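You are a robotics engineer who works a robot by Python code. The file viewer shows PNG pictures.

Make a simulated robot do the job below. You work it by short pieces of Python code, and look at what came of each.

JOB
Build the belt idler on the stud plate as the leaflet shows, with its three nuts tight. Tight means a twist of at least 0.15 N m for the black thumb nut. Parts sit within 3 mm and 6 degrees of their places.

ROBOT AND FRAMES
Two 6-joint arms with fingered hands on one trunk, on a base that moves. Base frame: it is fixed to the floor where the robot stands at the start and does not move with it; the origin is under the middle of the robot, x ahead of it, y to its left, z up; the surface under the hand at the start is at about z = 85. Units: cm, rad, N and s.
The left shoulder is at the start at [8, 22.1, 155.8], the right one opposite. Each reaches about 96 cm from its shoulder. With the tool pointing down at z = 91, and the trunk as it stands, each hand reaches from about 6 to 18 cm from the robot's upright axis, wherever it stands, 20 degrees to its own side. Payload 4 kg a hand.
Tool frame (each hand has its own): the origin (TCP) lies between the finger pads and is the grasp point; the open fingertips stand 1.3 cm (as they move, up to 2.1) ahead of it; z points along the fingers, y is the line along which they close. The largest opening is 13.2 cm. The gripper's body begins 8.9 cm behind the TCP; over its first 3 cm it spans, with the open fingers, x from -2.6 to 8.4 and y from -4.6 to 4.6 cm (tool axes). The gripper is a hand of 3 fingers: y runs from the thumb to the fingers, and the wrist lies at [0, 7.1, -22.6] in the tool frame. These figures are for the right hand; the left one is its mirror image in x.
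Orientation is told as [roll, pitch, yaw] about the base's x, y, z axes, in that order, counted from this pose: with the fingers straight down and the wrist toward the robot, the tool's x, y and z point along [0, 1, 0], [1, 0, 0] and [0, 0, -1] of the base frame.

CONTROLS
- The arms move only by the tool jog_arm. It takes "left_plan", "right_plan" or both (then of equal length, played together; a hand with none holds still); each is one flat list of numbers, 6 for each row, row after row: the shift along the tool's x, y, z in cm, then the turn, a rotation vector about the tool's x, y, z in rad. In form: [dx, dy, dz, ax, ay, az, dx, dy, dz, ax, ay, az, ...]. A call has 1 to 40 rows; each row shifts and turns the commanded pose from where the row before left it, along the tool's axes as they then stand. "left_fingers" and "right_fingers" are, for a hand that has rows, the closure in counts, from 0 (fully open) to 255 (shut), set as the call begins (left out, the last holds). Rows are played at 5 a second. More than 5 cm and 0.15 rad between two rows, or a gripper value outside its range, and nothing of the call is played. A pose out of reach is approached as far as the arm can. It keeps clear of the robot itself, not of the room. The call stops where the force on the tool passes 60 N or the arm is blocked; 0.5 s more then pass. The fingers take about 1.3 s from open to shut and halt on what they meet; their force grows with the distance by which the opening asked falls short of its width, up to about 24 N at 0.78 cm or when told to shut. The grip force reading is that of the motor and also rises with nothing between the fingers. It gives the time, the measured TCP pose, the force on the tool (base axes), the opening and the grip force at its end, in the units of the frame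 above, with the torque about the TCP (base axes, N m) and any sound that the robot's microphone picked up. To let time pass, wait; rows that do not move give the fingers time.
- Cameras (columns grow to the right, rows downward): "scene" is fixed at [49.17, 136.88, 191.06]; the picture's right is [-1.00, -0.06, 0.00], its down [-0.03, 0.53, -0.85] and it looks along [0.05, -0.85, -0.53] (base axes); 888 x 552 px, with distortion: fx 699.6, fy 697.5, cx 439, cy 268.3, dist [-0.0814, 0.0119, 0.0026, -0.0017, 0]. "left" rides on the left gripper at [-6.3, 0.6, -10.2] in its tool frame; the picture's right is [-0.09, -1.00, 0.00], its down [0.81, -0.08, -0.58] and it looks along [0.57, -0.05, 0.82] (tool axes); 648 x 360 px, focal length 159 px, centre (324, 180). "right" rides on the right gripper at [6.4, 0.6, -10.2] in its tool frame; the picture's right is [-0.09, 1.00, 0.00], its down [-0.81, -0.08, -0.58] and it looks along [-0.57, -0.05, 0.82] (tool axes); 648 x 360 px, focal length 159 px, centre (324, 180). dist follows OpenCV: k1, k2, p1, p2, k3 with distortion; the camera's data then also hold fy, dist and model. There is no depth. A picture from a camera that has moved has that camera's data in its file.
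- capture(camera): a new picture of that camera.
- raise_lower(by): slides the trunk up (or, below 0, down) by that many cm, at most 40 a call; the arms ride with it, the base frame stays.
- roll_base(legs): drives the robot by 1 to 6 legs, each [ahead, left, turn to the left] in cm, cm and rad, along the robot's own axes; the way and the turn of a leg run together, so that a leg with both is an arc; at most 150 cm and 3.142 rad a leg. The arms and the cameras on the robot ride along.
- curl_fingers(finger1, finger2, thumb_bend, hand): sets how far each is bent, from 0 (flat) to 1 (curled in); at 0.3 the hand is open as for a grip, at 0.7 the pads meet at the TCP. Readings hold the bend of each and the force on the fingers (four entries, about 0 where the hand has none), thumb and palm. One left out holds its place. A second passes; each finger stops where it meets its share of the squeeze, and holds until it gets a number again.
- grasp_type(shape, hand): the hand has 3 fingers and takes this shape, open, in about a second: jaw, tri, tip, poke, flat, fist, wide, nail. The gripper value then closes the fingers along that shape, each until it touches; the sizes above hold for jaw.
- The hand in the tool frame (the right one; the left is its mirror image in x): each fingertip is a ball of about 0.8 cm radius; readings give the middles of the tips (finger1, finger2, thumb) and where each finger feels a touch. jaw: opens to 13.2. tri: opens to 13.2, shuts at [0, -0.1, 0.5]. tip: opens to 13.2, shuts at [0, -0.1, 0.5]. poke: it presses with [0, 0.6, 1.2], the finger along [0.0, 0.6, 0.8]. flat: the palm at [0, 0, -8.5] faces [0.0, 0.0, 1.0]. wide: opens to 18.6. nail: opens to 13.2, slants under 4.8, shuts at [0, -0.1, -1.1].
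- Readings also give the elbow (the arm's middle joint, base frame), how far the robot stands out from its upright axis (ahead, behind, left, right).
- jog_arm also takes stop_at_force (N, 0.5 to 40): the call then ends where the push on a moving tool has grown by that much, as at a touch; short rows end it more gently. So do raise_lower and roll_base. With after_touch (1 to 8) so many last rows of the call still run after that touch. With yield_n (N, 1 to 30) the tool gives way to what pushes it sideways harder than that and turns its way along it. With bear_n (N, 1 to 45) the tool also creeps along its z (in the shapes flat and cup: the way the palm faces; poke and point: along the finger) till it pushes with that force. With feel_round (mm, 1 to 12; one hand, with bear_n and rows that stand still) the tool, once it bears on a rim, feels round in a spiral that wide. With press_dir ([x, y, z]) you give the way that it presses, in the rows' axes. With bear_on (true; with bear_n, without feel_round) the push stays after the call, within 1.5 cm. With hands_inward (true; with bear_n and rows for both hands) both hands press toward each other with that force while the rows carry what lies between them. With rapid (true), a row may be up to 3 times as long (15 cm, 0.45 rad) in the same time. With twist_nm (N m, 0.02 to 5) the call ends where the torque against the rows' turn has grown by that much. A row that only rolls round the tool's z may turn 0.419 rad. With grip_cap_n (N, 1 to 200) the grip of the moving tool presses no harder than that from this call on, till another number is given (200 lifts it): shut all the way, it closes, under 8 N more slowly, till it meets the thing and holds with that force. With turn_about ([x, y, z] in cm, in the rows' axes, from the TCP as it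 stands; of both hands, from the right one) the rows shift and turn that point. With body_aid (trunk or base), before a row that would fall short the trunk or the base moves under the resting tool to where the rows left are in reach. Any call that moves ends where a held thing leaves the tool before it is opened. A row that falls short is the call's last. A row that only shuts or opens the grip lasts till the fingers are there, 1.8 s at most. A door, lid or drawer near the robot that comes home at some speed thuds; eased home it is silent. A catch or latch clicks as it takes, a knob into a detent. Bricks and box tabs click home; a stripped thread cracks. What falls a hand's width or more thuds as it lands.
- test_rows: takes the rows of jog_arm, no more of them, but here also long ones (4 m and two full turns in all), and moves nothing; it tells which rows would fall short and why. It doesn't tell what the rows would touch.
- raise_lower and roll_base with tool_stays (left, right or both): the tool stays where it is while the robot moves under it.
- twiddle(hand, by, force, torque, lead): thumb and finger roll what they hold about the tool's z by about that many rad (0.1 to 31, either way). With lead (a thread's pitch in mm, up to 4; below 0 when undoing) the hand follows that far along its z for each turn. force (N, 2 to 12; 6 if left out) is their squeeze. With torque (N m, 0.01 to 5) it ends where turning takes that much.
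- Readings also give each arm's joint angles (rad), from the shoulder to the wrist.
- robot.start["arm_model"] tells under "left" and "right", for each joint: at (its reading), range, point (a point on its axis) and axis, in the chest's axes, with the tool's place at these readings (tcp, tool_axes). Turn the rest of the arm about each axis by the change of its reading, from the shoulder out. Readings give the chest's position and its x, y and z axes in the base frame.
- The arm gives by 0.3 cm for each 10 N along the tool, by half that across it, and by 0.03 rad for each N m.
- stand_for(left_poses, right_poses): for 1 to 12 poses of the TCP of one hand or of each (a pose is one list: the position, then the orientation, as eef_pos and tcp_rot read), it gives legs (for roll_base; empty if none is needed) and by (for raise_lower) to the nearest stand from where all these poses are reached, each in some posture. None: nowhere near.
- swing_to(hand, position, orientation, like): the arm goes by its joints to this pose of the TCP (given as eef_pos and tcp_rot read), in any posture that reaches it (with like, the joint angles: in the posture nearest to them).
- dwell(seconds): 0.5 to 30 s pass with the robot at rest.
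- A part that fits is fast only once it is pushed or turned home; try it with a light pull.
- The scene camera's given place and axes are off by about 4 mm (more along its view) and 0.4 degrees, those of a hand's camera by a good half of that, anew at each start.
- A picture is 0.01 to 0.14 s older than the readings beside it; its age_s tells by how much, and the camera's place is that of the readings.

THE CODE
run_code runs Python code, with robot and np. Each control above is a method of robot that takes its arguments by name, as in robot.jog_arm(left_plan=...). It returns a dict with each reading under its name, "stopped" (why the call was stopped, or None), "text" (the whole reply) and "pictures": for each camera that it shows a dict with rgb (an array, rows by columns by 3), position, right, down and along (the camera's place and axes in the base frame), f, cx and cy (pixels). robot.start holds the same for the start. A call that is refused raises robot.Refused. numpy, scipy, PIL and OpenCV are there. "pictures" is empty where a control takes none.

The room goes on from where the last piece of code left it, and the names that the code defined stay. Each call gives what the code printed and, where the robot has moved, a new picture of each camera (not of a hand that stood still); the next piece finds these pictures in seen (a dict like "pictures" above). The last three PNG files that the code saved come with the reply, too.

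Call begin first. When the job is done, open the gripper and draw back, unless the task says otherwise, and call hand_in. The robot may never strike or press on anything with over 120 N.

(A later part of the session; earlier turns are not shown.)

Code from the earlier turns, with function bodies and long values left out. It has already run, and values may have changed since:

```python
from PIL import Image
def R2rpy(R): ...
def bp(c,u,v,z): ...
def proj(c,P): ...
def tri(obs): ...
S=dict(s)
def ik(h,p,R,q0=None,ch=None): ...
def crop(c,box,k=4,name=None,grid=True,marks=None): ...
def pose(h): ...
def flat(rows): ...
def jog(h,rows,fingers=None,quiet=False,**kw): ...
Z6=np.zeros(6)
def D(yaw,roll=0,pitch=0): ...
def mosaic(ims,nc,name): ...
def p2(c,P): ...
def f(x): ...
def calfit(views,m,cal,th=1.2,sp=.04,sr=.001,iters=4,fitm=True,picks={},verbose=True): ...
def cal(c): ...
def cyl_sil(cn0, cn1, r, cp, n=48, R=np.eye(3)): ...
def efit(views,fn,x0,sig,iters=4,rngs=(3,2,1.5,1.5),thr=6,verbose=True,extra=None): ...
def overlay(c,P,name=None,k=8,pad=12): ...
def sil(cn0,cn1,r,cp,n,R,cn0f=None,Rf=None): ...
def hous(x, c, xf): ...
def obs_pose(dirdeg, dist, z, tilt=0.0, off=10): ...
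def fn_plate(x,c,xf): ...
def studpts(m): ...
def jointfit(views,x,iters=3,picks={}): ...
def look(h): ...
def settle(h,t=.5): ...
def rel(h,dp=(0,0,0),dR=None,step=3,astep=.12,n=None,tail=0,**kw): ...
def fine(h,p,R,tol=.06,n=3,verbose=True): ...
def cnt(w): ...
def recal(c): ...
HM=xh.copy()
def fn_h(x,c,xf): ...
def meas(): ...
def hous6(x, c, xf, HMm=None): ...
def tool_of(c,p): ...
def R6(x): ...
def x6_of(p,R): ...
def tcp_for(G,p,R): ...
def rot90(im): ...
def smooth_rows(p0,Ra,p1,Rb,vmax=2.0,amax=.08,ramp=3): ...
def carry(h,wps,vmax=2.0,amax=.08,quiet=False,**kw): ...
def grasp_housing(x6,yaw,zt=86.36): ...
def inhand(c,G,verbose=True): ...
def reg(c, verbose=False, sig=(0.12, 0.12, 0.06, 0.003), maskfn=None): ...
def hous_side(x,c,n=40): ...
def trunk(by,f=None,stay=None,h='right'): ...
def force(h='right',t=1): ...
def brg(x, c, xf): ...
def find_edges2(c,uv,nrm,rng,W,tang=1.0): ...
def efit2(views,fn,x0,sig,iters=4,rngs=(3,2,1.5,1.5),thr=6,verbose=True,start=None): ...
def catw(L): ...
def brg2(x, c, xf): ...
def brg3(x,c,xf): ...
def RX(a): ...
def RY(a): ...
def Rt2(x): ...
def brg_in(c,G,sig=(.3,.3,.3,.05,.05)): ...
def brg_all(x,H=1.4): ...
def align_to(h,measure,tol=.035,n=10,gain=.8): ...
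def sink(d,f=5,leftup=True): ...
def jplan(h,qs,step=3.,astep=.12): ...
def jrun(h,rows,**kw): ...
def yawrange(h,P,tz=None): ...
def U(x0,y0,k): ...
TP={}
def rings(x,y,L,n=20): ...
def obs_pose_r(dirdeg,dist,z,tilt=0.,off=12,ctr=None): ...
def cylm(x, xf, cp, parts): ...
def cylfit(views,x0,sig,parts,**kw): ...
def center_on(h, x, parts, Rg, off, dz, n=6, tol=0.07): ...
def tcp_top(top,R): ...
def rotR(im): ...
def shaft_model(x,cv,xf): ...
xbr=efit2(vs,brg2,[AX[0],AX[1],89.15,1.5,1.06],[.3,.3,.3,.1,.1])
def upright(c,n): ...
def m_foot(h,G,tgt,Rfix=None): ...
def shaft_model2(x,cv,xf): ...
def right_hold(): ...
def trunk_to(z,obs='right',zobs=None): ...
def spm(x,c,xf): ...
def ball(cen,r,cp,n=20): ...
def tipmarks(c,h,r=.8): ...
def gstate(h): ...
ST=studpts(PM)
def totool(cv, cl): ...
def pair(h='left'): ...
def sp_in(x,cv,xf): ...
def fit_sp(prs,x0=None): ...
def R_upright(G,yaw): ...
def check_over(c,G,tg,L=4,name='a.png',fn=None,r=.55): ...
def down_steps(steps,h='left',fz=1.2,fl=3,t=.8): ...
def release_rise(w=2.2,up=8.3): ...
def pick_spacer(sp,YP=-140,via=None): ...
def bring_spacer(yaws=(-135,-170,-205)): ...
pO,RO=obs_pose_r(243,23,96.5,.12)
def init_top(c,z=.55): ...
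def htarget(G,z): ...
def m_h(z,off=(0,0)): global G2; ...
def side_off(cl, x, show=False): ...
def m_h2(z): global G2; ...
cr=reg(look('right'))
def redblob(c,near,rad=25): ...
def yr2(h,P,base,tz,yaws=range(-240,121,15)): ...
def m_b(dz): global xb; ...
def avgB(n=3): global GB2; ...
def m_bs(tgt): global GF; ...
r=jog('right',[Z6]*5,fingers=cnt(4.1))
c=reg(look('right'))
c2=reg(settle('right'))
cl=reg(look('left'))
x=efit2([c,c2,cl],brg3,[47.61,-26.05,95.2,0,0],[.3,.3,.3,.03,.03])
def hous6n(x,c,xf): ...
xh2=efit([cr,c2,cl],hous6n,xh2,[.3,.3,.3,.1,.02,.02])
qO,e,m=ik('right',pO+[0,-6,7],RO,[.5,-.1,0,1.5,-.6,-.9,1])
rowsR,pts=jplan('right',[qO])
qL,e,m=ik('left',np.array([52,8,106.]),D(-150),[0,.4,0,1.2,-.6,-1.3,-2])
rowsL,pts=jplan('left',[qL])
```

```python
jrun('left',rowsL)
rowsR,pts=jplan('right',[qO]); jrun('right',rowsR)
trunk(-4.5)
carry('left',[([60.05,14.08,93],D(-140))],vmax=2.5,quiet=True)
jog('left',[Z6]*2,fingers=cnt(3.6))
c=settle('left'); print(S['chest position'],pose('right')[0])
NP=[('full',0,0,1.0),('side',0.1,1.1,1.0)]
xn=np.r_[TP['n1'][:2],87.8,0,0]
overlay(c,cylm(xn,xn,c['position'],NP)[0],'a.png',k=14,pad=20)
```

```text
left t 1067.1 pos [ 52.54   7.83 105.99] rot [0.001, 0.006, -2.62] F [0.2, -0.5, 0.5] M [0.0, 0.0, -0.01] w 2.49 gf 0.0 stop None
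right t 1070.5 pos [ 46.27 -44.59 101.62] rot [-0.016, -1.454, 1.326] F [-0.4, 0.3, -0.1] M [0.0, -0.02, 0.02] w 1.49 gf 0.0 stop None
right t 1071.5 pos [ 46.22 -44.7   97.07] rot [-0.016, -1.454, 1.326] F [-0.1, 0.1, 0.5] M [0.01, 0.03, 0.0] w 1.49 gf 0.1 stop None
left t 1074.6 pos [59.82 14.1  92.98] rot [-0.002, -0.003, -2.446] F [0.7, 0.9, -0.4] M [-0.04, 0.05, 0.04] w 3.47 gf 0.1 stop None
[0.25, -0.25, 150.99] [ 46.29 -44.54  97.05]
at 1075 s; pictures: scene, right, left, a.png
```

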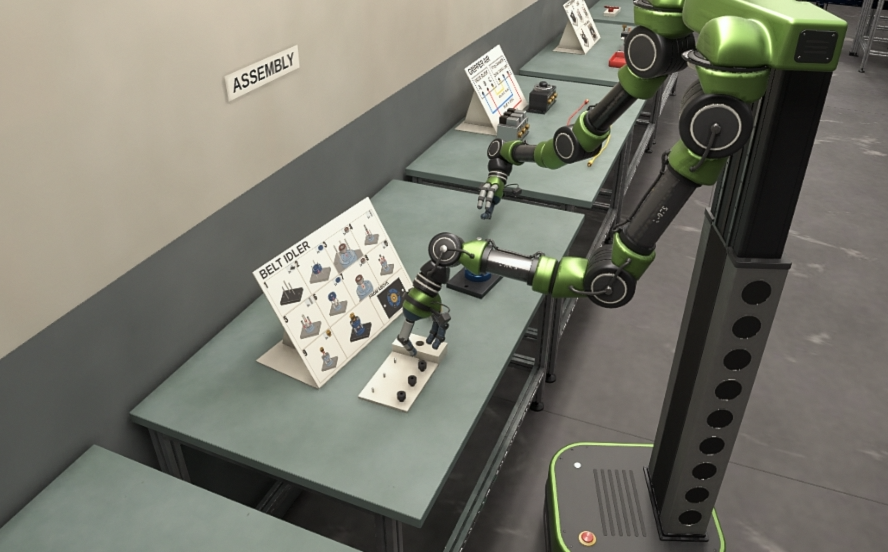

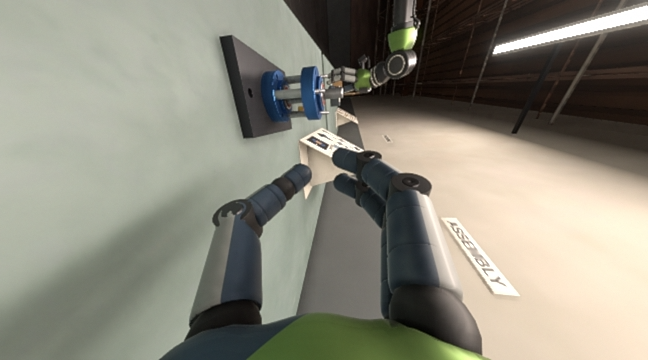

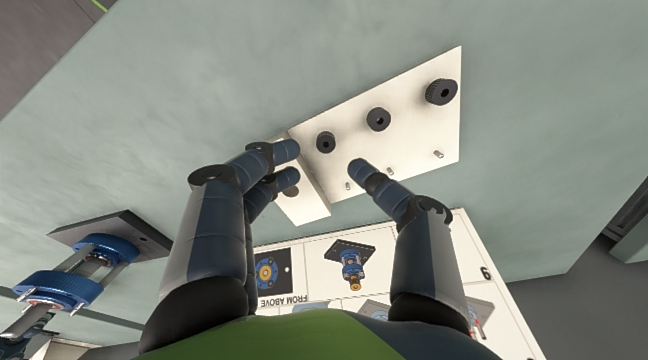

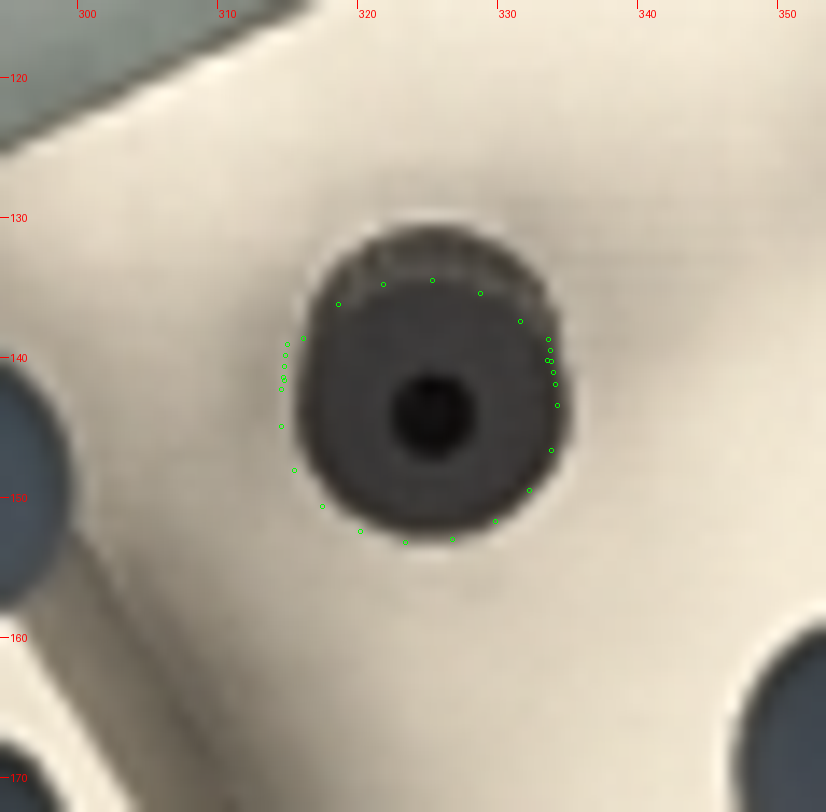

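```python
def nutm(x,c,xf,r=None):
    return cylm(x,xf,c['position'],[('far',0,0,x[5]),('side',0.1,1.1,x[5]),('near',x[6],0,x[5]),('full',0,0,x[7])])
xn=efit([c],nutm,[*bp(c,325.3,144.2,87.8),0,0,1.0,1.2,.3],[.3,.3,.02,.002,.002,.05,.1,.05])
cN0=c
print('block edge',bp(c,287,132,85.75),bp(c,331,213,85.75),bp(c,281,137,87.93),bp(c,328,215,87.93))
Rg=D(-158)
carry('left',[([xn[0],xn[1],90.5],Rg)],vmax=1.5,quiet=True); c=settle('left')
xn=efit([c,cN0],nutm,xn,[.3,.3,.3,.002,.002,.05,.1,.05])
overlay(c,np.vstack([nutm(xn,c,xn)[0],tipmarks(c,'left')]),'a.png',k=10,pad=20)
```

```text
fit [60.119, 14.154, 87.8, 0.0, 0.0, 0.98, 1.213, 0.297] 
 sd [0.01, 0.009, 0.02, 0.002, 0.002, 0.007, 0.051, 0.008] n 54 / 54 cost 2.3
block edge [56.78 11.57 85.75] [69.42  6.34 85.75] [56.52 11.63 87.93] [67.66  7.3  87.93]
fit [59.796, 14.44, 88.771, 0.0, -0.0, 0.909, 1.106, 0.285] 
 sd [0.013, 0.018, 0.049, 0.002, 0.002, 0.006, 0.034, 0.006] n 108 / 108 cost 25.2
at 1077 s; pictures: scene, left, a.png
```

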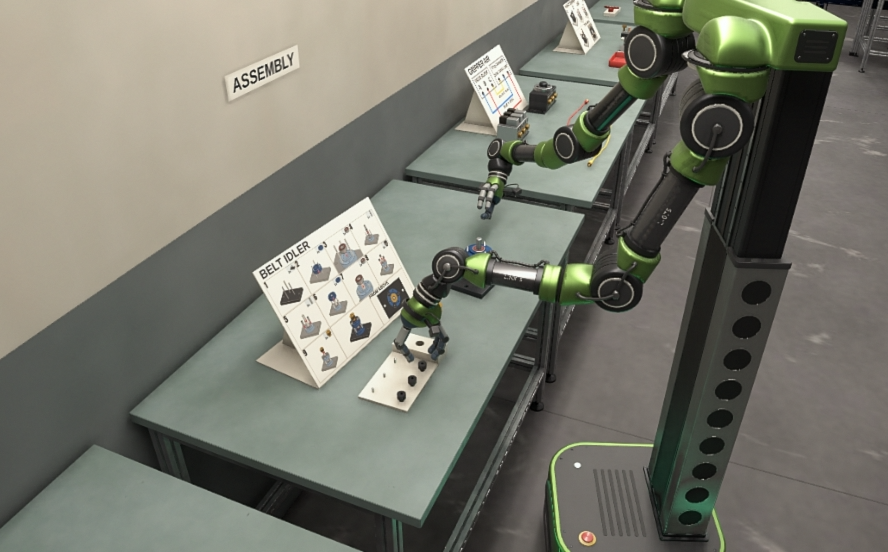

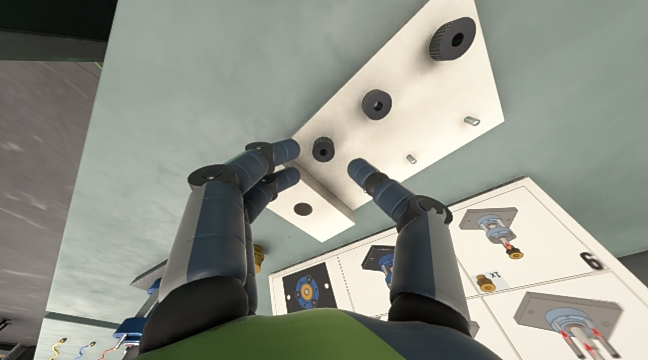

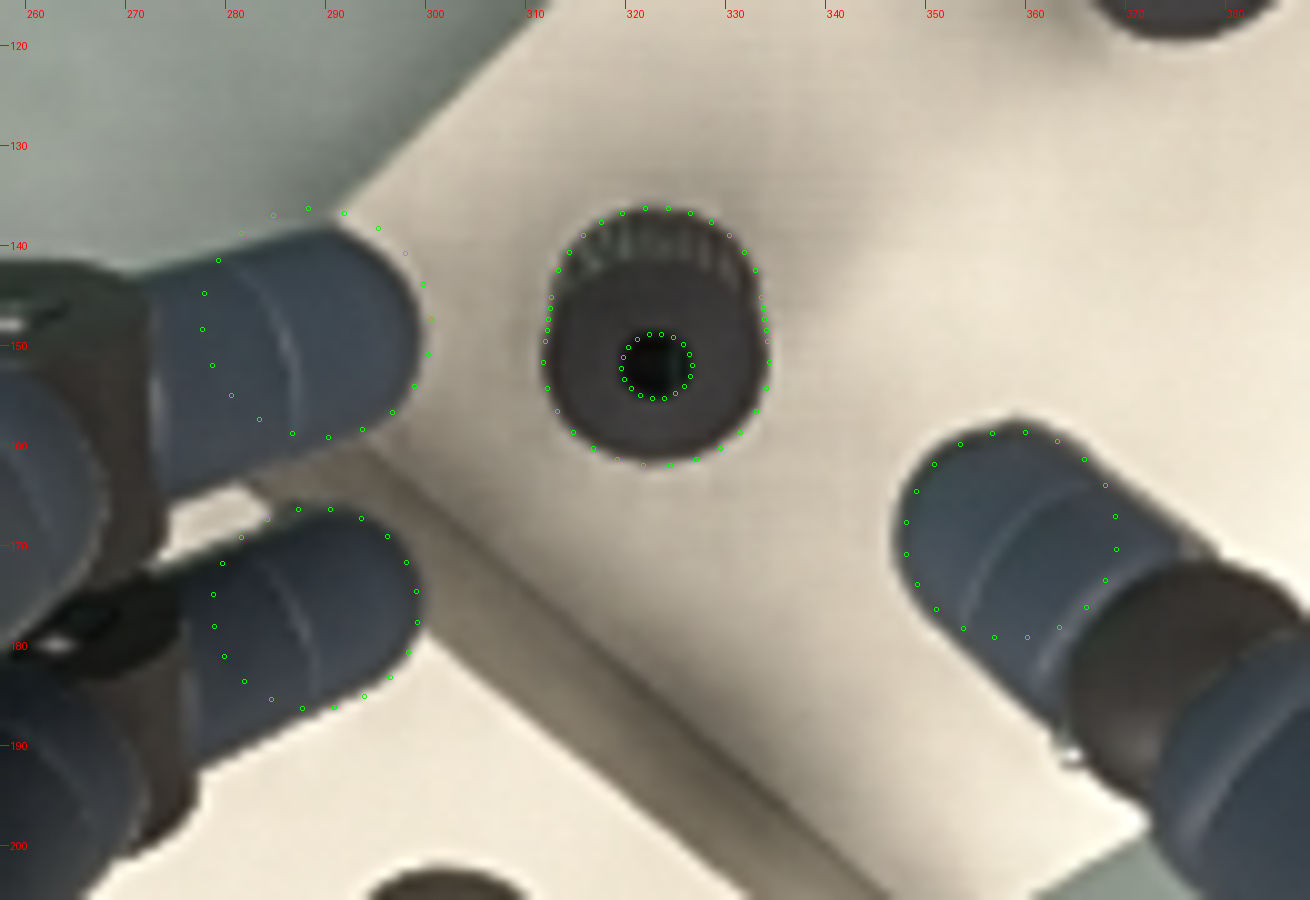

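```python
for z in (87.8,88.2,88.6):
    for cc,uv in ((cN0,(325.3,144.2)),(c,(323.1,152.1))):
        x=efit([cc],nutm,[*bp(cc,*uv,z),0,0,.97,1.2,.3],[.3,.3,.001,.002,.002,.05,.1,.05],verbose=False); print(z,np.round(x,3))
print(cN0['tp'],c['tp'],pose('left')[0])
cs=seen['scene']
print(tri([(cN0,380,119),(c,378.5,105)]),tri([(cN0,444.5,94),(c,457.5,39.5)]))
mosaic([crop(cN0,(355,65,475,140),8),crop(c,(355,5,490,130),7),crop(cs,(390,350,435,410),14)],3,'a.png')
```

```text
87.8 [60.12 14.15 87.8   0.    0.    0.98  1.22  0.3 ]
87.8 [59.99 14.04 87.8   0.    0.    0.97  1.2   0.31]
88.2 [60.   14.27 88.2   0.   -0.    0.95  1.19  0.29]
88.2 [59.91 14.21 88.2  -0.    0.    0.94  1.17  0.3 ]
88.6 [59.88 14.38 88.6   0.   -0.    0.93  1.17  0.28]
88.6 [59.82 14.38 88.6  -0.    0.    0.91  1.14  0.29]
[59.85 14.11 92.98] [60.07 13.95 90.5 ] [60.12 14.01 90.4 ]
(array([61.19, 19.31, 89.56]), [0.033971032380892344, 0.03397103238089558]) (array([60.84, 22.2 , 93.47]), [0.03077353040365064, 0.030773530403666455])
at 1077 s; pictures: none, as the robot has not moved
```

```python
NR=.975
def nut5(x,c,xf):
    return cylm(x,xf,c['position'],[('far',0,0,NR),('side',0.1,1.1,NR),('near',1.2,0,NR),('full',0,0,.3)])
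def m_n(Rg,dz,off=(0,.22,0.0)):
    def m():
        global xn
        c=settle('left'); xn=efit([c],nut5,[xn[0],xn[1],87.8,0,0],[.3,.3,.02,.002,.002],verbose=False)
        want=xn[:3]-Rg@np.array(off)+[0,0,dz]
        print('   nut',np.round(xn[:3],3),'tp',np.round(c['tp'],2))
        return want-c['tp'],Rg@c['tR'].T,c
    return m
xn=np.array([59.99,14.04,87.8,0,0]); Rg=D(-160)
jog('left',[Z6]*3,fingers=cnt(2.5),quiet=True)
c=align_to('left',m_n(Rg,1.6),tol=.07,n=5)
ok=down_steps([.6,.5,.45],'left',fz=1.2,fl=1.5)
c=align_to('left',m_n(Rg,0),tol=.06,n=5); force('left'); print(tool_of(c,xn[:3]),pose('right')[0])
overlay(c,np.vstack([nut5(xn,c,xn)[0],tipmarks(c,'left')]),'a.png',k=12,pad=12)
```

```text
nut [60.   14.04 87.8 ] tp [60.07 13.95 90.49]
  err [ 0.14  0.17 -1.09] [0.005, -0.0, -0.038]
   nut [60.05 13.96 87.82] tp [60.29 14.28 89.41]
  err [-0.03 -0.24  0.  ] [-0.004, -0.001, -0.002]
   nut [60.1  14.07 87.81] tp [60.35 13.97 89.35]
  err [-0.05  0.17  0.07] [-0.004, 0.0, -0.004]
   nut [60.16 14.05 87.81] tp [60.26 14.24 89.48]
  err [ 0.11 -0.11 -0.07] [-0.004, 0.001, -0.003]
   nut [60.12 13.99 87.82] tp [60.3  14.07 89.5 ]
  err [ 0.02 -0.01 -0.08] [-0.004, 0.001, -0.002]
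  down 0.60 z 88.91 F [ 0.27 -0.01  0.17] [0.0, 0.0, 0.0, 0.0, 0.1, 0.1]  []
  down 1.10 z 88.35 F [-0.11  0.27 -0.28] [0.0, 0.1, 0.0, 0.1, 0.0, 0.0]  []
  down 1.55 z 87.82 F [0.11 0.11 0.19] [0.0, 0.0, 0.0, 0.0, 0.1, 0.0]  []
   nut [60.19 14.08 87.81] tp [60.45 14.14 87.82]
  err [-0.05  0.01 -0.02] [-0.004, 0.001, -0.002]
   meanF [0.05, 0.13, 0.07] M [-0.03, -0.01, 0.02] fingers [0.1, 0.0, 0.0, 0.1, 0.0, 0.0] w 2.45
[-0.03  0.26  0.02] [ 46.23 -44.65  95.53]
at 1091 s; pictures: scene, right, left, a.png
```

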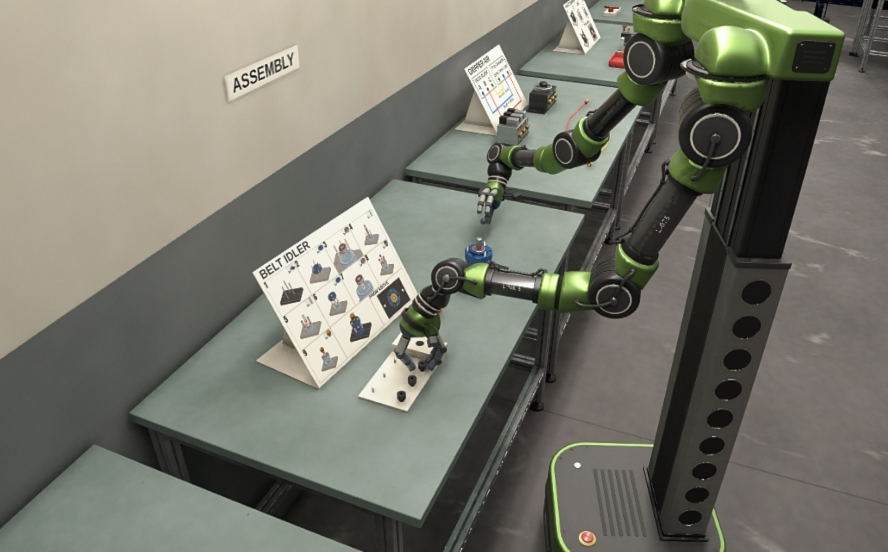

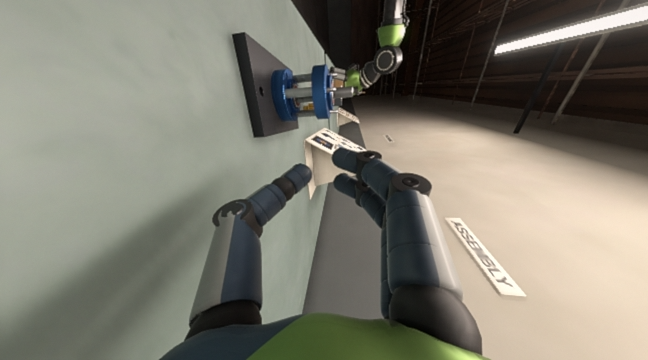

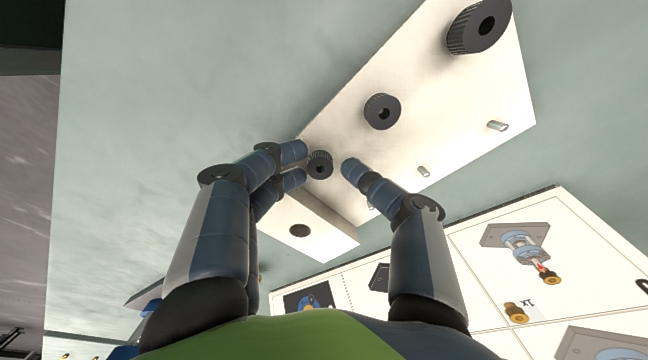

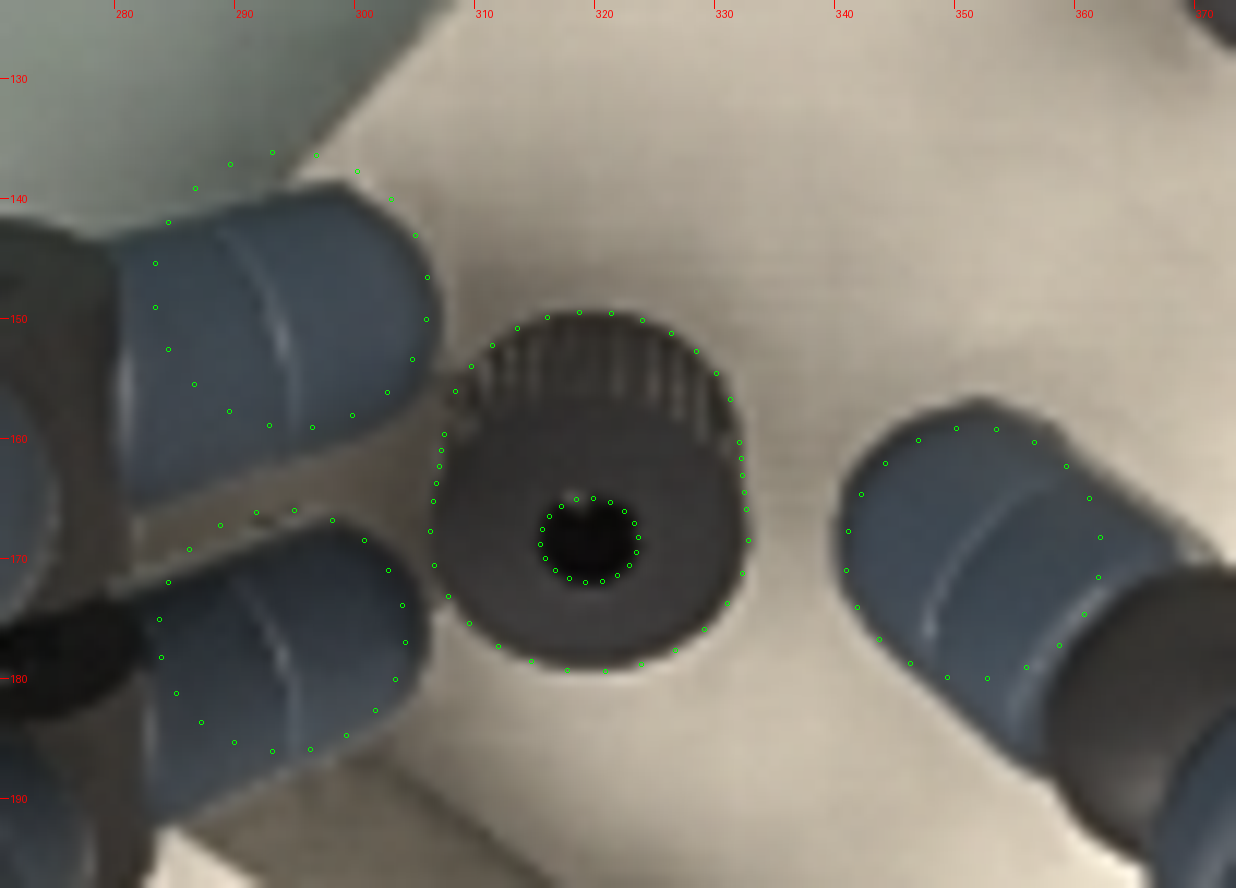

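```python
def nut_in(c,G,sig=(.3,.3,.2,.05,.05),verbose=True):
    p=c['tp']+c['tR']@G[0]; n=c['tR']@G[1]
    x=efit([c],nut5,[*p,-n[1],n[0]],sig,verbose=False)
    G2=(tool_of(c,x[:3]),c['tR'].T@Rt2(x)[:,2])
    if verbose: print('nut in hand',np.round(G2[0],3),np.round(G2[1],3).tolist(),S['left_finger forces'],S['left_gripper_width'])
    return G2,x
GN=(tool_of(c,xn[:3]),c['tR'].T@np.array([0,0,1.]))
jog('left',[Z6]*8,fingers=255,grip_cap_n=8); gstate('left'); force('left')
c=look('left'); GN,x=nut_in(c,GN)
for d in (.4,.6,2.0):
    trunk(d,f=6,h='left'); force('left',.6); c=look('left'); GN,x=nut_in(c,GN)
gstate('left')
overlay(c,np.vstack([nut5(x,c,x)[0]]),'a.png',k=12,pad=30)
```

```text
left t 1093.0 pos [60.33 14.21 87.75] rot [-0.002, 0.001, -2.79] F [-0.1, 0.8, -0.4] M [0.01, -0.02, 0.0] w 1.15 gf 5.4 stop None
   tips [[-1.21, 1.52, 0.53], [1.19, 1.39, 0.55], [-0.01, -1.27, 0.4]] F [3.1, 3.2, 0.0, 0.0, 5.6, 0.1] gf 5.4 w 1.15 touch [[-0.66, 1.02, 0.54], [0.72, 1.06, 0.49], [0.03, -0.64, 0.35]]
   meanF [-0.03, 0.01, -0.19] M [-0.04, 0.0, 0.0] fingers [3.1, 3.2, 0.1, 0.1, 5.6, 0.1] w 1.15
nut in hand [-0.01  0.33 -0.06] [0.009, 0.06, -0.998] [3.1, 3.2, 0.1, 0.1, 5.6, 0.1] 1.15
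left t 1094.8 pos [60.36 14.16 88.1 ] rot [-0.002, 0.001, -2.79] F [-0.5, 0.0, -0.5] M [0.02, -0.01, -0.02] w 1.0 gf 5.5 stop None
   meanF [0.27, -0.02, -0.45] M [0.06, 0.02, 0.01] fingers [2.9, 3.0, 0.0, 0.0, 5.2, 0.0] w 1.0
nut in hand [-0.02  0.27 -0.06] [0.004, 0.03, -1.0] [2.9, 3.0, 0.0, 0.0, 5.2, 0.0] 1.0
left t 1096.4 pos [60.15 14.19 88.78] rot [-0.002, 0.001, -2.79] F [0.4, -0.1, -0.5] M [0.0, 0.02, 0.0] w 1.0 gf 6.1 stop None
   meanF [-0.02, -0.35, -0.5] M [0.03, -0.01, -0.02] fingers [2.9, 3.0, 0.1, 0.0, 5.2, 0.1] w 1.0
nut in hand [-0.01  0.23 -0.03] [-0.005, 0.034, -0.999] [2.9, 3.0, 0.1, 0.0, 5.2, 0.1] 1.0
left t 1098.9 pos [60.31 14.19 90.86] rot [-0.002, 0.001, -2.79] F [-0.7, -0.3, 0.4] M [-0.01, -0.04, -0.01] w 0.98 gf 5.4 stop None
   meanF [0.06, -0.16, -0.52] M [0.04, 0.02, -0.01] fingers [2.6, 3.2, 0.0, 0.0, 5.0, 0.1] w 0.98
nut in hand [-0.06  0.28 -0.03] [-0.011, 0.01, -1.0] [2.6, 3.2, 0.0, 0.0, 5.0, 0.1] 0.98
   tips [[-1.21, 1.52, 0.53], [1.19, 1.39, 0.55], [-0.03, -1.39, 0.33]] F [2.6, 3.2, 0.0, 0.0, 5.0, 0.1] gf 5.4 w 0.98 touch [[-0.72, 1.15, 0.49], [0.68, 1.0, 0.45], [0.03, -0.69, 0.52]]
at 1099 s; pictures: scene, right, left, a.png
```

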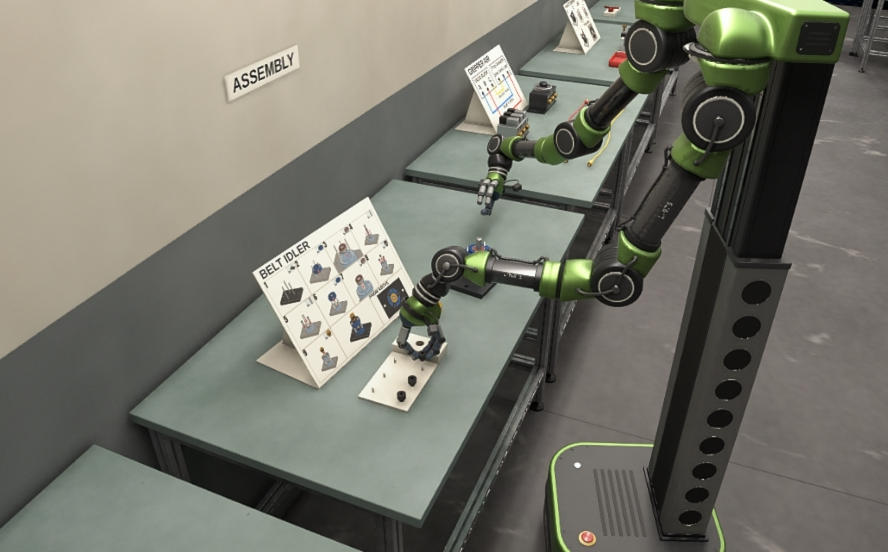

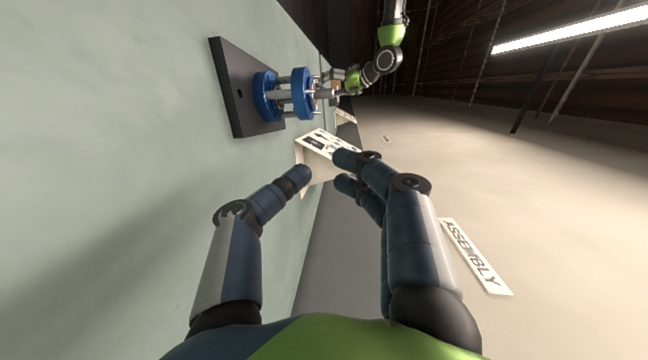

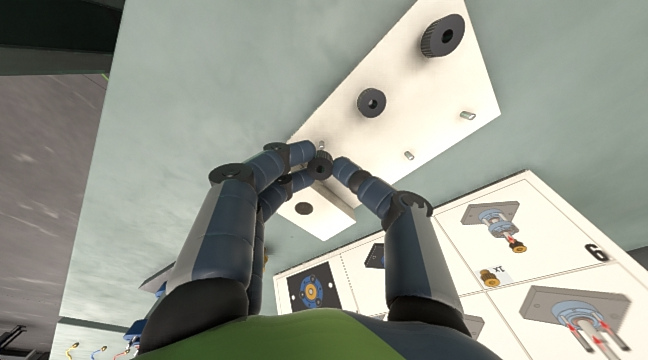

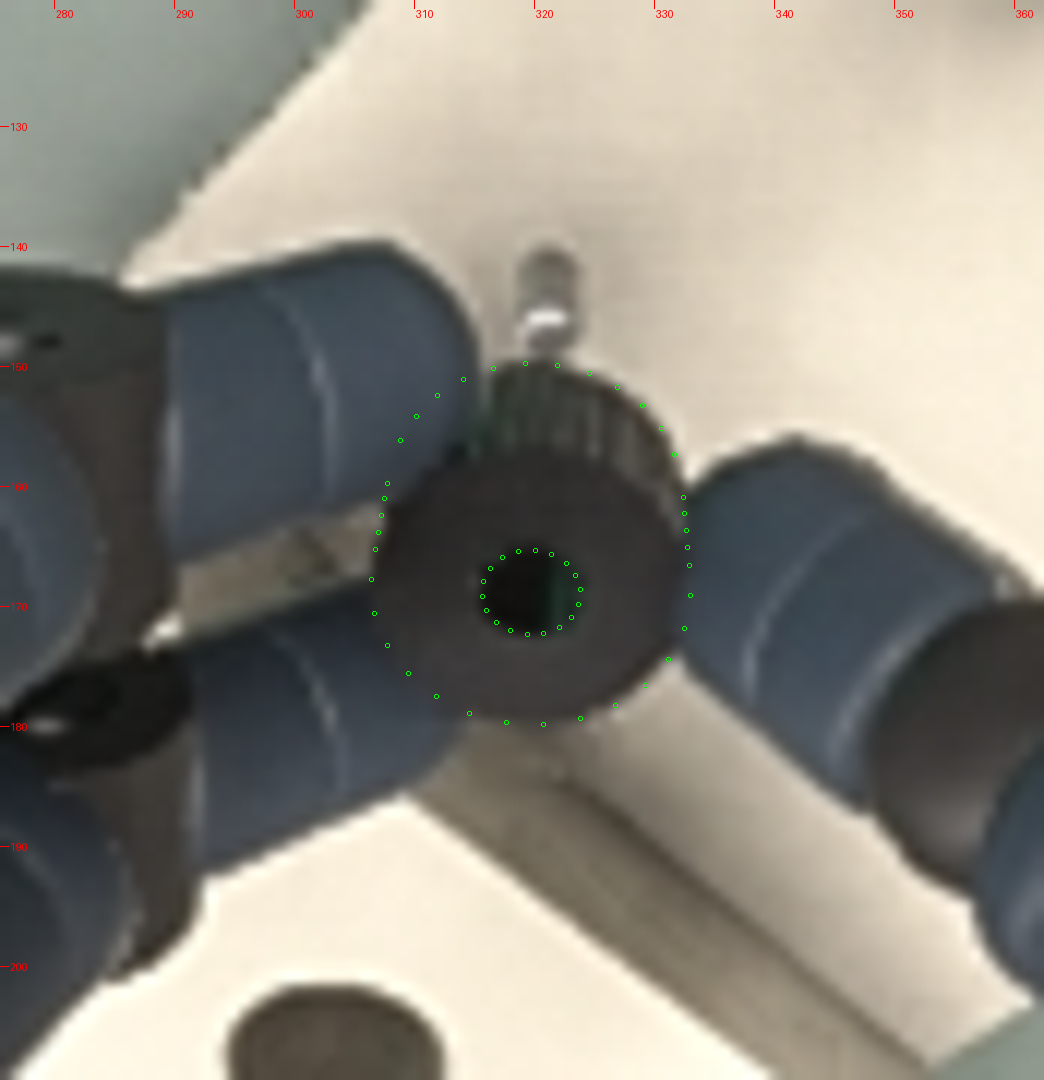

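```python
carry('left',[([58,11,95],None)],vmax=1.0,quiet=True); c=settle('left'); GN,x=nut_in(c,GN)
carry('left',[([48,-12,100],D(-145))],vmax=1.2,quiet=True); c=settle('left'); GN,x=nut_in(c,GN)
carry('right',[(pO+[0,0,1.5],RO)],vmax=1.5,quiet=True)
Rg=D(-142); tg=np.array(ST[2]); 
carry('left',[(tg+[0,0,4.3]-Rg@GN[0]*[1,1,0],Rg)],vmax=1.0,quiet=True)
c,co=pair(); GN,x=nut_in(c,GN); print(np.round(x,3),c['regd'],co['regd'],S['chest position'])
def nutall(x,c): return cylm(x,x,c['position'],[('full',0,0,NR),('side',0.1,1.1,NR),('near',1.2,0,NR),('side',1.3,1.9,.55),('near',2.0,0,.55)])[0]
mosaic([overlay(c,nut5(x,c,x)[0],k=10,pad=30),rotR(overlay(co,np.vstack([nutall(x,co),ST]),k=14,pad=12))],2,'a.png')
```

```text
nut in hand [-0.03  0.28 -0.  ] [-0.029, 0.018, -0.999] [2.5, 3.2, 0.0, 0.0, 5.0, 0.1] 0.98
nut in hand [-0.07  0.28 -0.02] [-0.021, 0.026, -0.999] [2.8, 3.2, 0.0, 0.0, 5.0, 0.0] 0.98
nut in hand [-0.05  0.3  -0.04] [-0.029, 0.035, -0.999] [2.8, 3.3, 0.0, 0.1, 5.0, 0.0] 0.98
[ 45.87 -23.35 100.22  -0.    -0.04] [0.03 0.03 0.02 0.  ] [-0.01  0.02 -0.16 -0.  ] [0.26, -0.43, 152.34]
at 1114 s; pictures: scene, right, left
```

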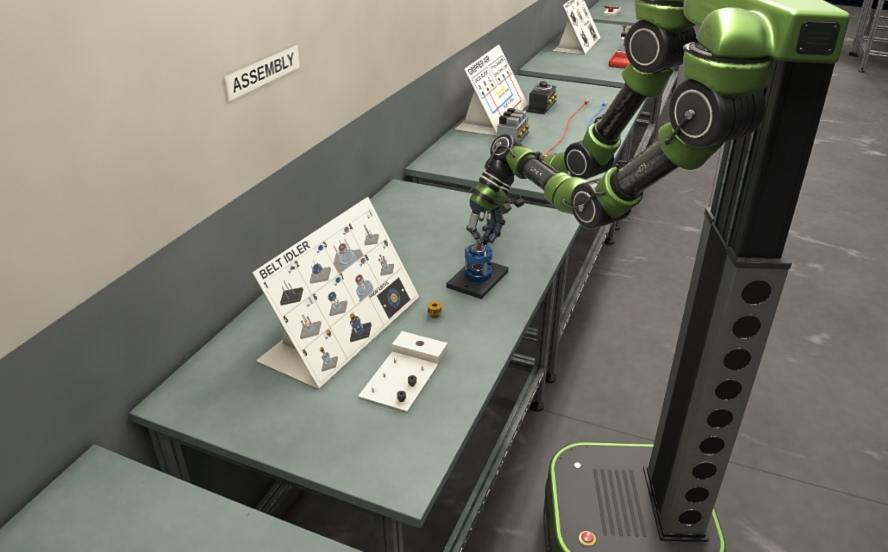

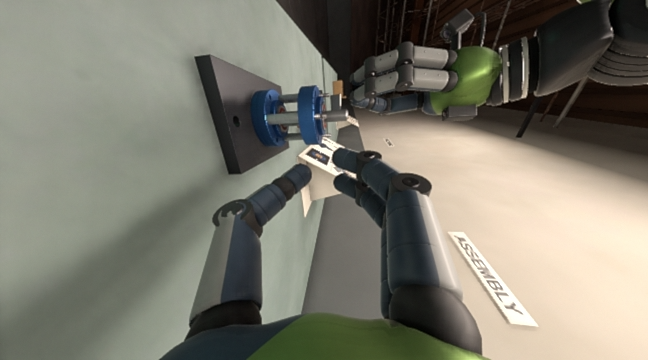

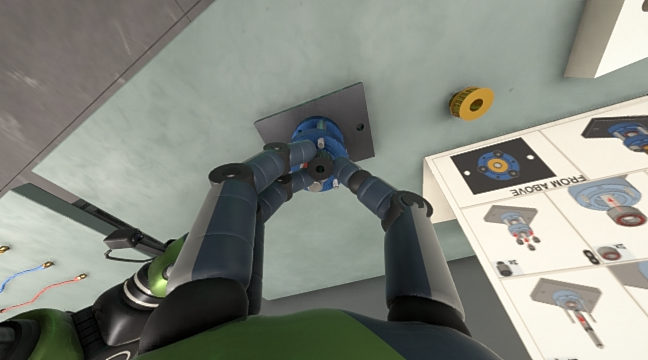

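```python
def gam(c,g=.55):
    d=dict(c); d['rgb']=(255*(c['rgb']/255.)**g).astype(np.uint8); return d
mosaic([overlay(c,nut5(x,c,x)[0],k=9,pad=30),rotR(overlay(gam(co),np.vstack([nutall(x,co),ST]),k=14,pad=10))],2,'a.png')
print(Image.open('a.png').size)
```

```text
(2016, 810)
at 1114 s; pictures: none, as the robot has not moved
```

```python
def mosaic(ims,nc,name):
    rows_=[ims[i:i+nc] for i in range(0,len(ims),nc)]
    W=max(sum(i.size[0] for i in r) for r in rows_); Hs=[max(i.size[1] for i in r) for r in rows_]
    M=Image.new('RGB',(W,sum(Hs))); y=0
    for r,h in zip(rows_,Hs):
        x_=0
        for i in r: M.paste(i,(x_,y)); x_+=i.size[0]
        y+=h
    s=min(1,1700/max(M.size))
    if s<1: M=M.resize((int(M.size[0]*s),int(M.size[1]*s)),Image.LANCZOS)
    M.save(name)
mosaic([overlay(c,nut5(x,c,x)[0],k=9,pad=30),rotR(overlay(gam(co),np.vstack([nutall(x,co),ST]),k=14,pad=10))],2,'a.png')
```

```text
at 1114 s; pictures: a.png
```

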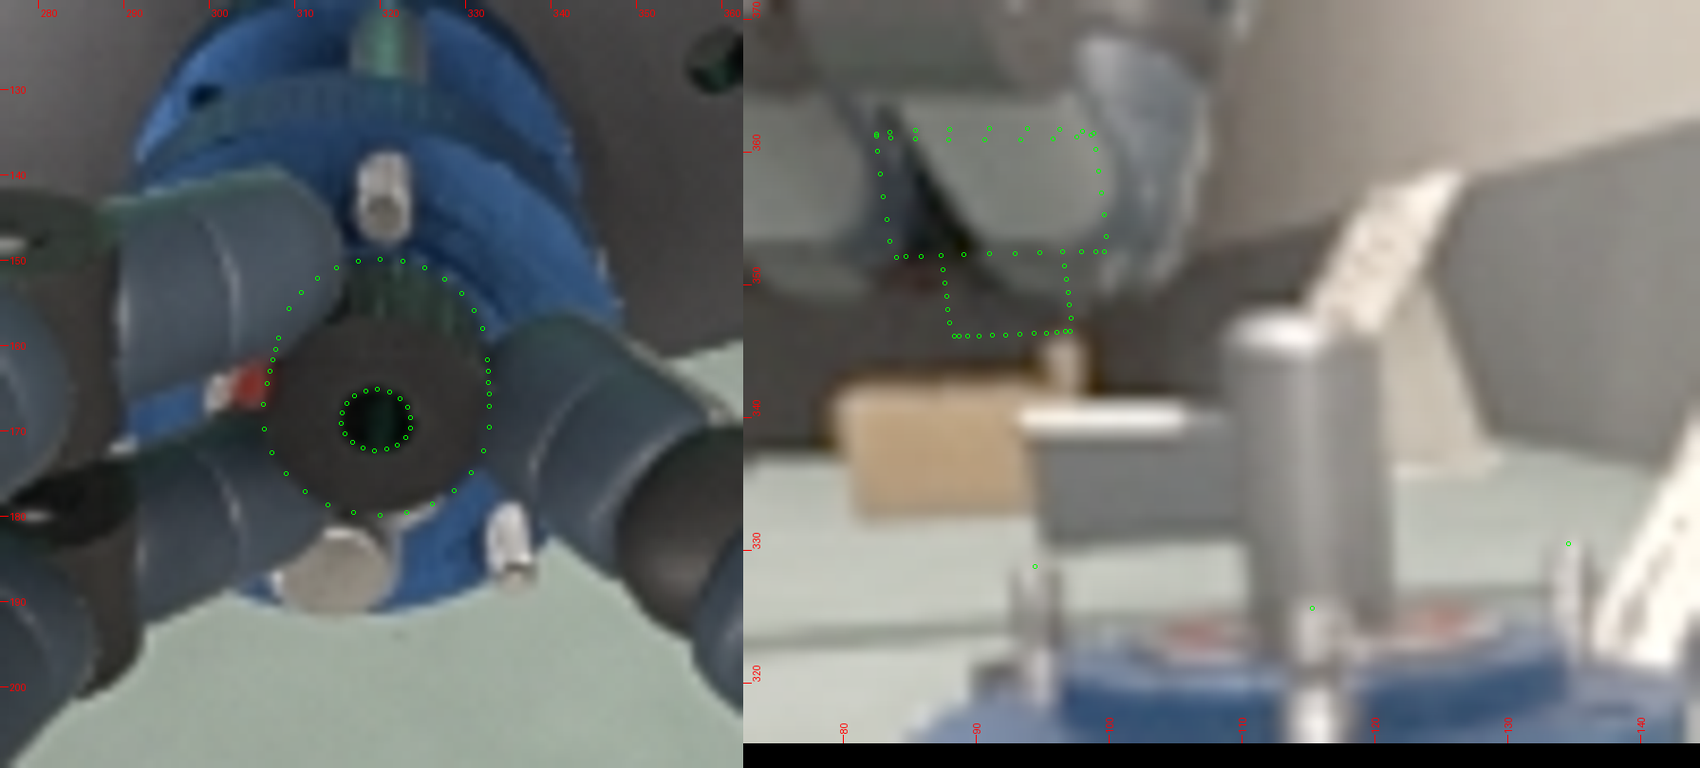

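```python
def avgN(n=3):
    global GN
    L=[]
    for i in range(n):
        c=look('left'); G,x=nut_in(c,GN,verbose=False); L.append(np.r_[G[0],G[1]])
    m=np.mean(L,0); GN=(m[:3],m[3:]/np.linalg.norm(m[3:])); print('   N in hand',np.round(m,3).tolist(),S['left_finger forces'],S['left_gripper_width'])
    return (GN[0]-2.0*GN[1],GN[1])
GF=avgN(); GF0=(GN[0]+[0,0,2.0],np.array([0,0,-1.]))
c=align_to('left',m_foot('left',GF0,tg+[0,0,.8],Rfix=Rg),tol=.07,n=4)
c,co=pair(); GN,x=nut_in(c,GN); print(np.round(x,3),c['regd'],co['regd'])
mosaic([overlay(c,nut5(x,c,x)[0],k=9,pad=30),rotR(overlay(gam(co),np.vstack([nutall(x,co),ST]),k=14,pad=10))],2,'a.png')
```

```text
N in hand [-0.088, 0.299, -0.11, -0.02, 0.028, -0.999] [2.8, 3.3, 0.0, 0.1, 5.0, 0.0] 0.98
  err [ 0.11 -0.09 -1.69] [0.0, 0.0, 0.0]
  err [-0.02  0.07 -0.11] [0.0, 0.0, 0.0]
  err [-0.04 -0.06  0.09] [0.0, 0.0, 0.0]
nut in hand [-0.08  0.29 -0.07] [-0.032, 0.008, -0.999] [2.7, 3.4, 0.0, 0.0, 5.0, 0.1] 0.98
[ 46.02 -23.35  98.49  -0.02  -0.02] [ 0.02  0.12 -0.03  0.  ] [-0.01  0.01 -0.16 -0.  ]
at 1117 s; pictures: scene, left, a.png
```

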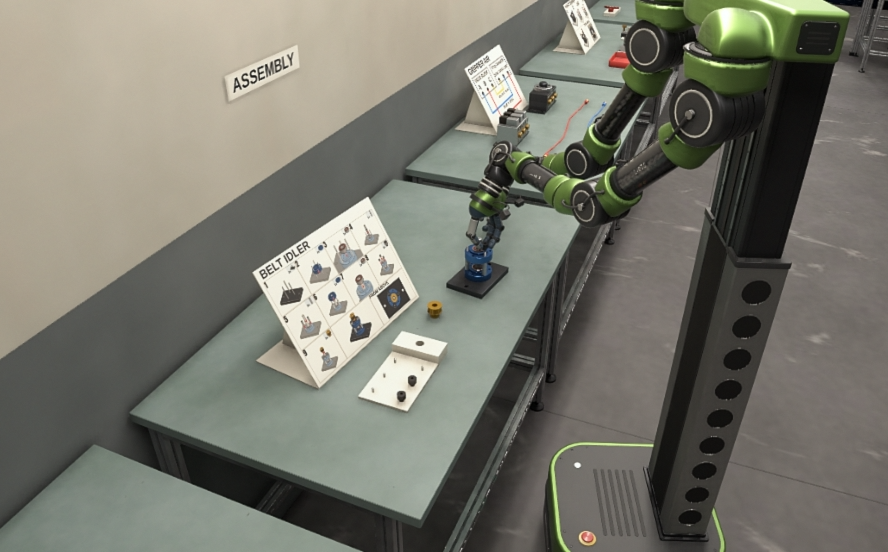

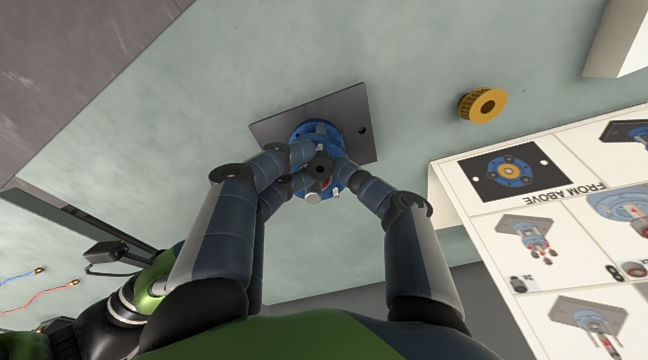

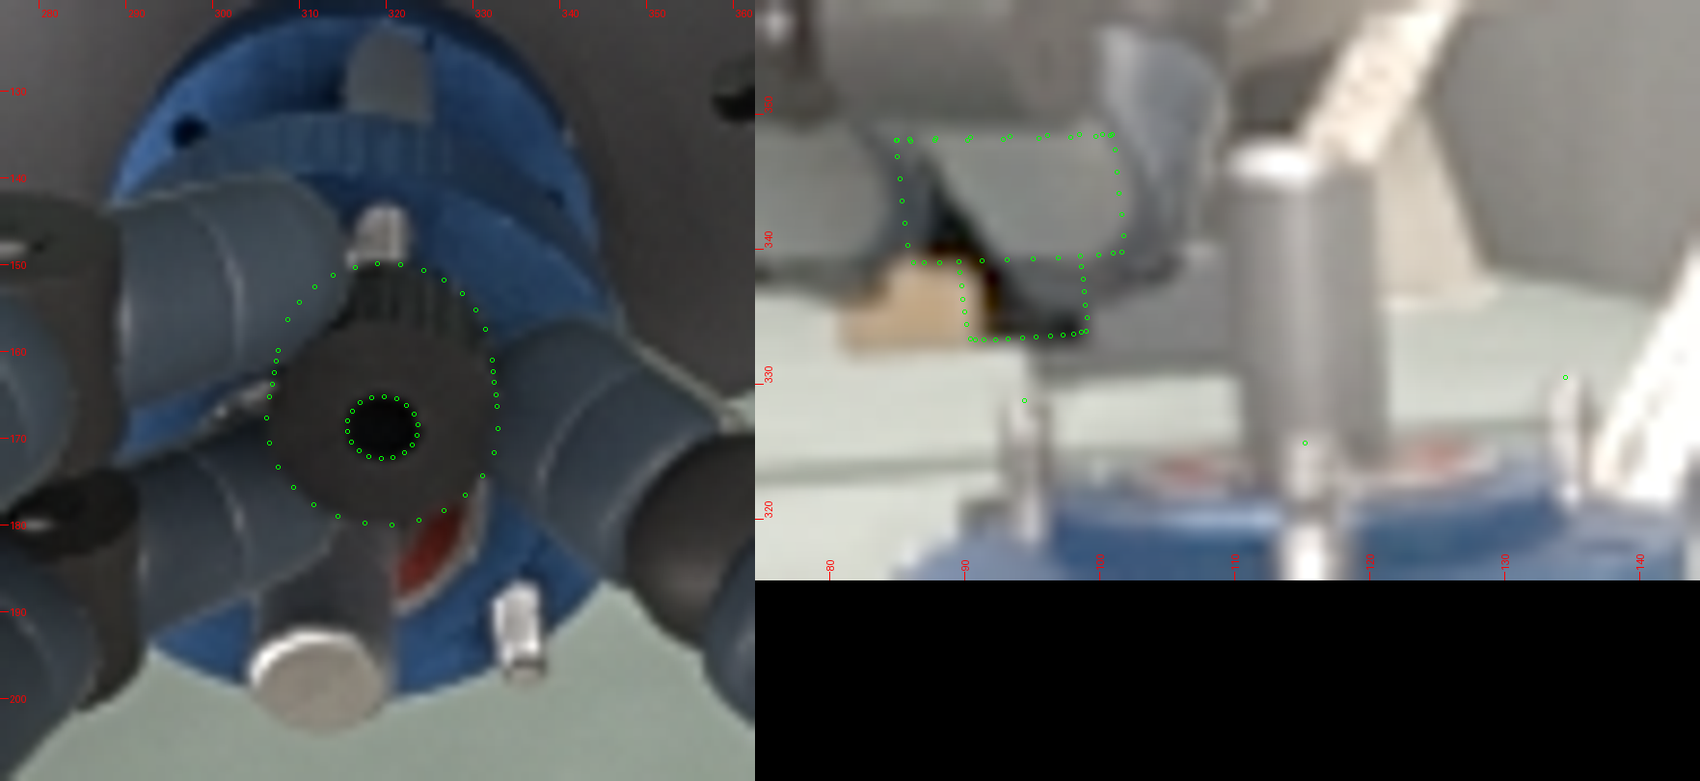

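```python
pq,Rq=obs_pose_r(238,21.5,99.6,.12,12); print(pq)
carry('right',[(pq,Rq)],vmax=1.0,quiet=True)
c,co=pair(); GN,x=nut_in(c,GN); print(np.round(x,3),c['regd'],co['regd'])
def stud(k,c): 
    xx=np.r_[ST[k],0,0]; return cylm(xx,xx,c['position'],[('side',0.1,1.2,.25),('far',0,0,.2)])[0]
uv=proj(co,tg+[0,0,.6]); box=(uv[0]-16,uv[1]-16,uv[0]+16,uv[1]+16)
mosaic([rotR(crop(gam(co,.7),box,24)),rotR(crop(gam(co,.7),box,24,marks=p2(co,np.vstack([nutall(x,co),stud(2,co)]))))],2,'a.png')
```

```text
[ 45.56 -36.99  97.78]
nut in hand [-0.12  0.29 -0.13] [-0.037, 0.011, -0.999] [2.7, 3.3, 0.0, 0.0, 5.0, 0.1] 0.98
[ 46.   -23.32  98.52  -0.02  -0.03] [ 0.02  0.11 -0.01  0.  ] [-0.15  0.08 -0.15 -0.  ]
at 1119 s; pictures: scene, right, a.png
```

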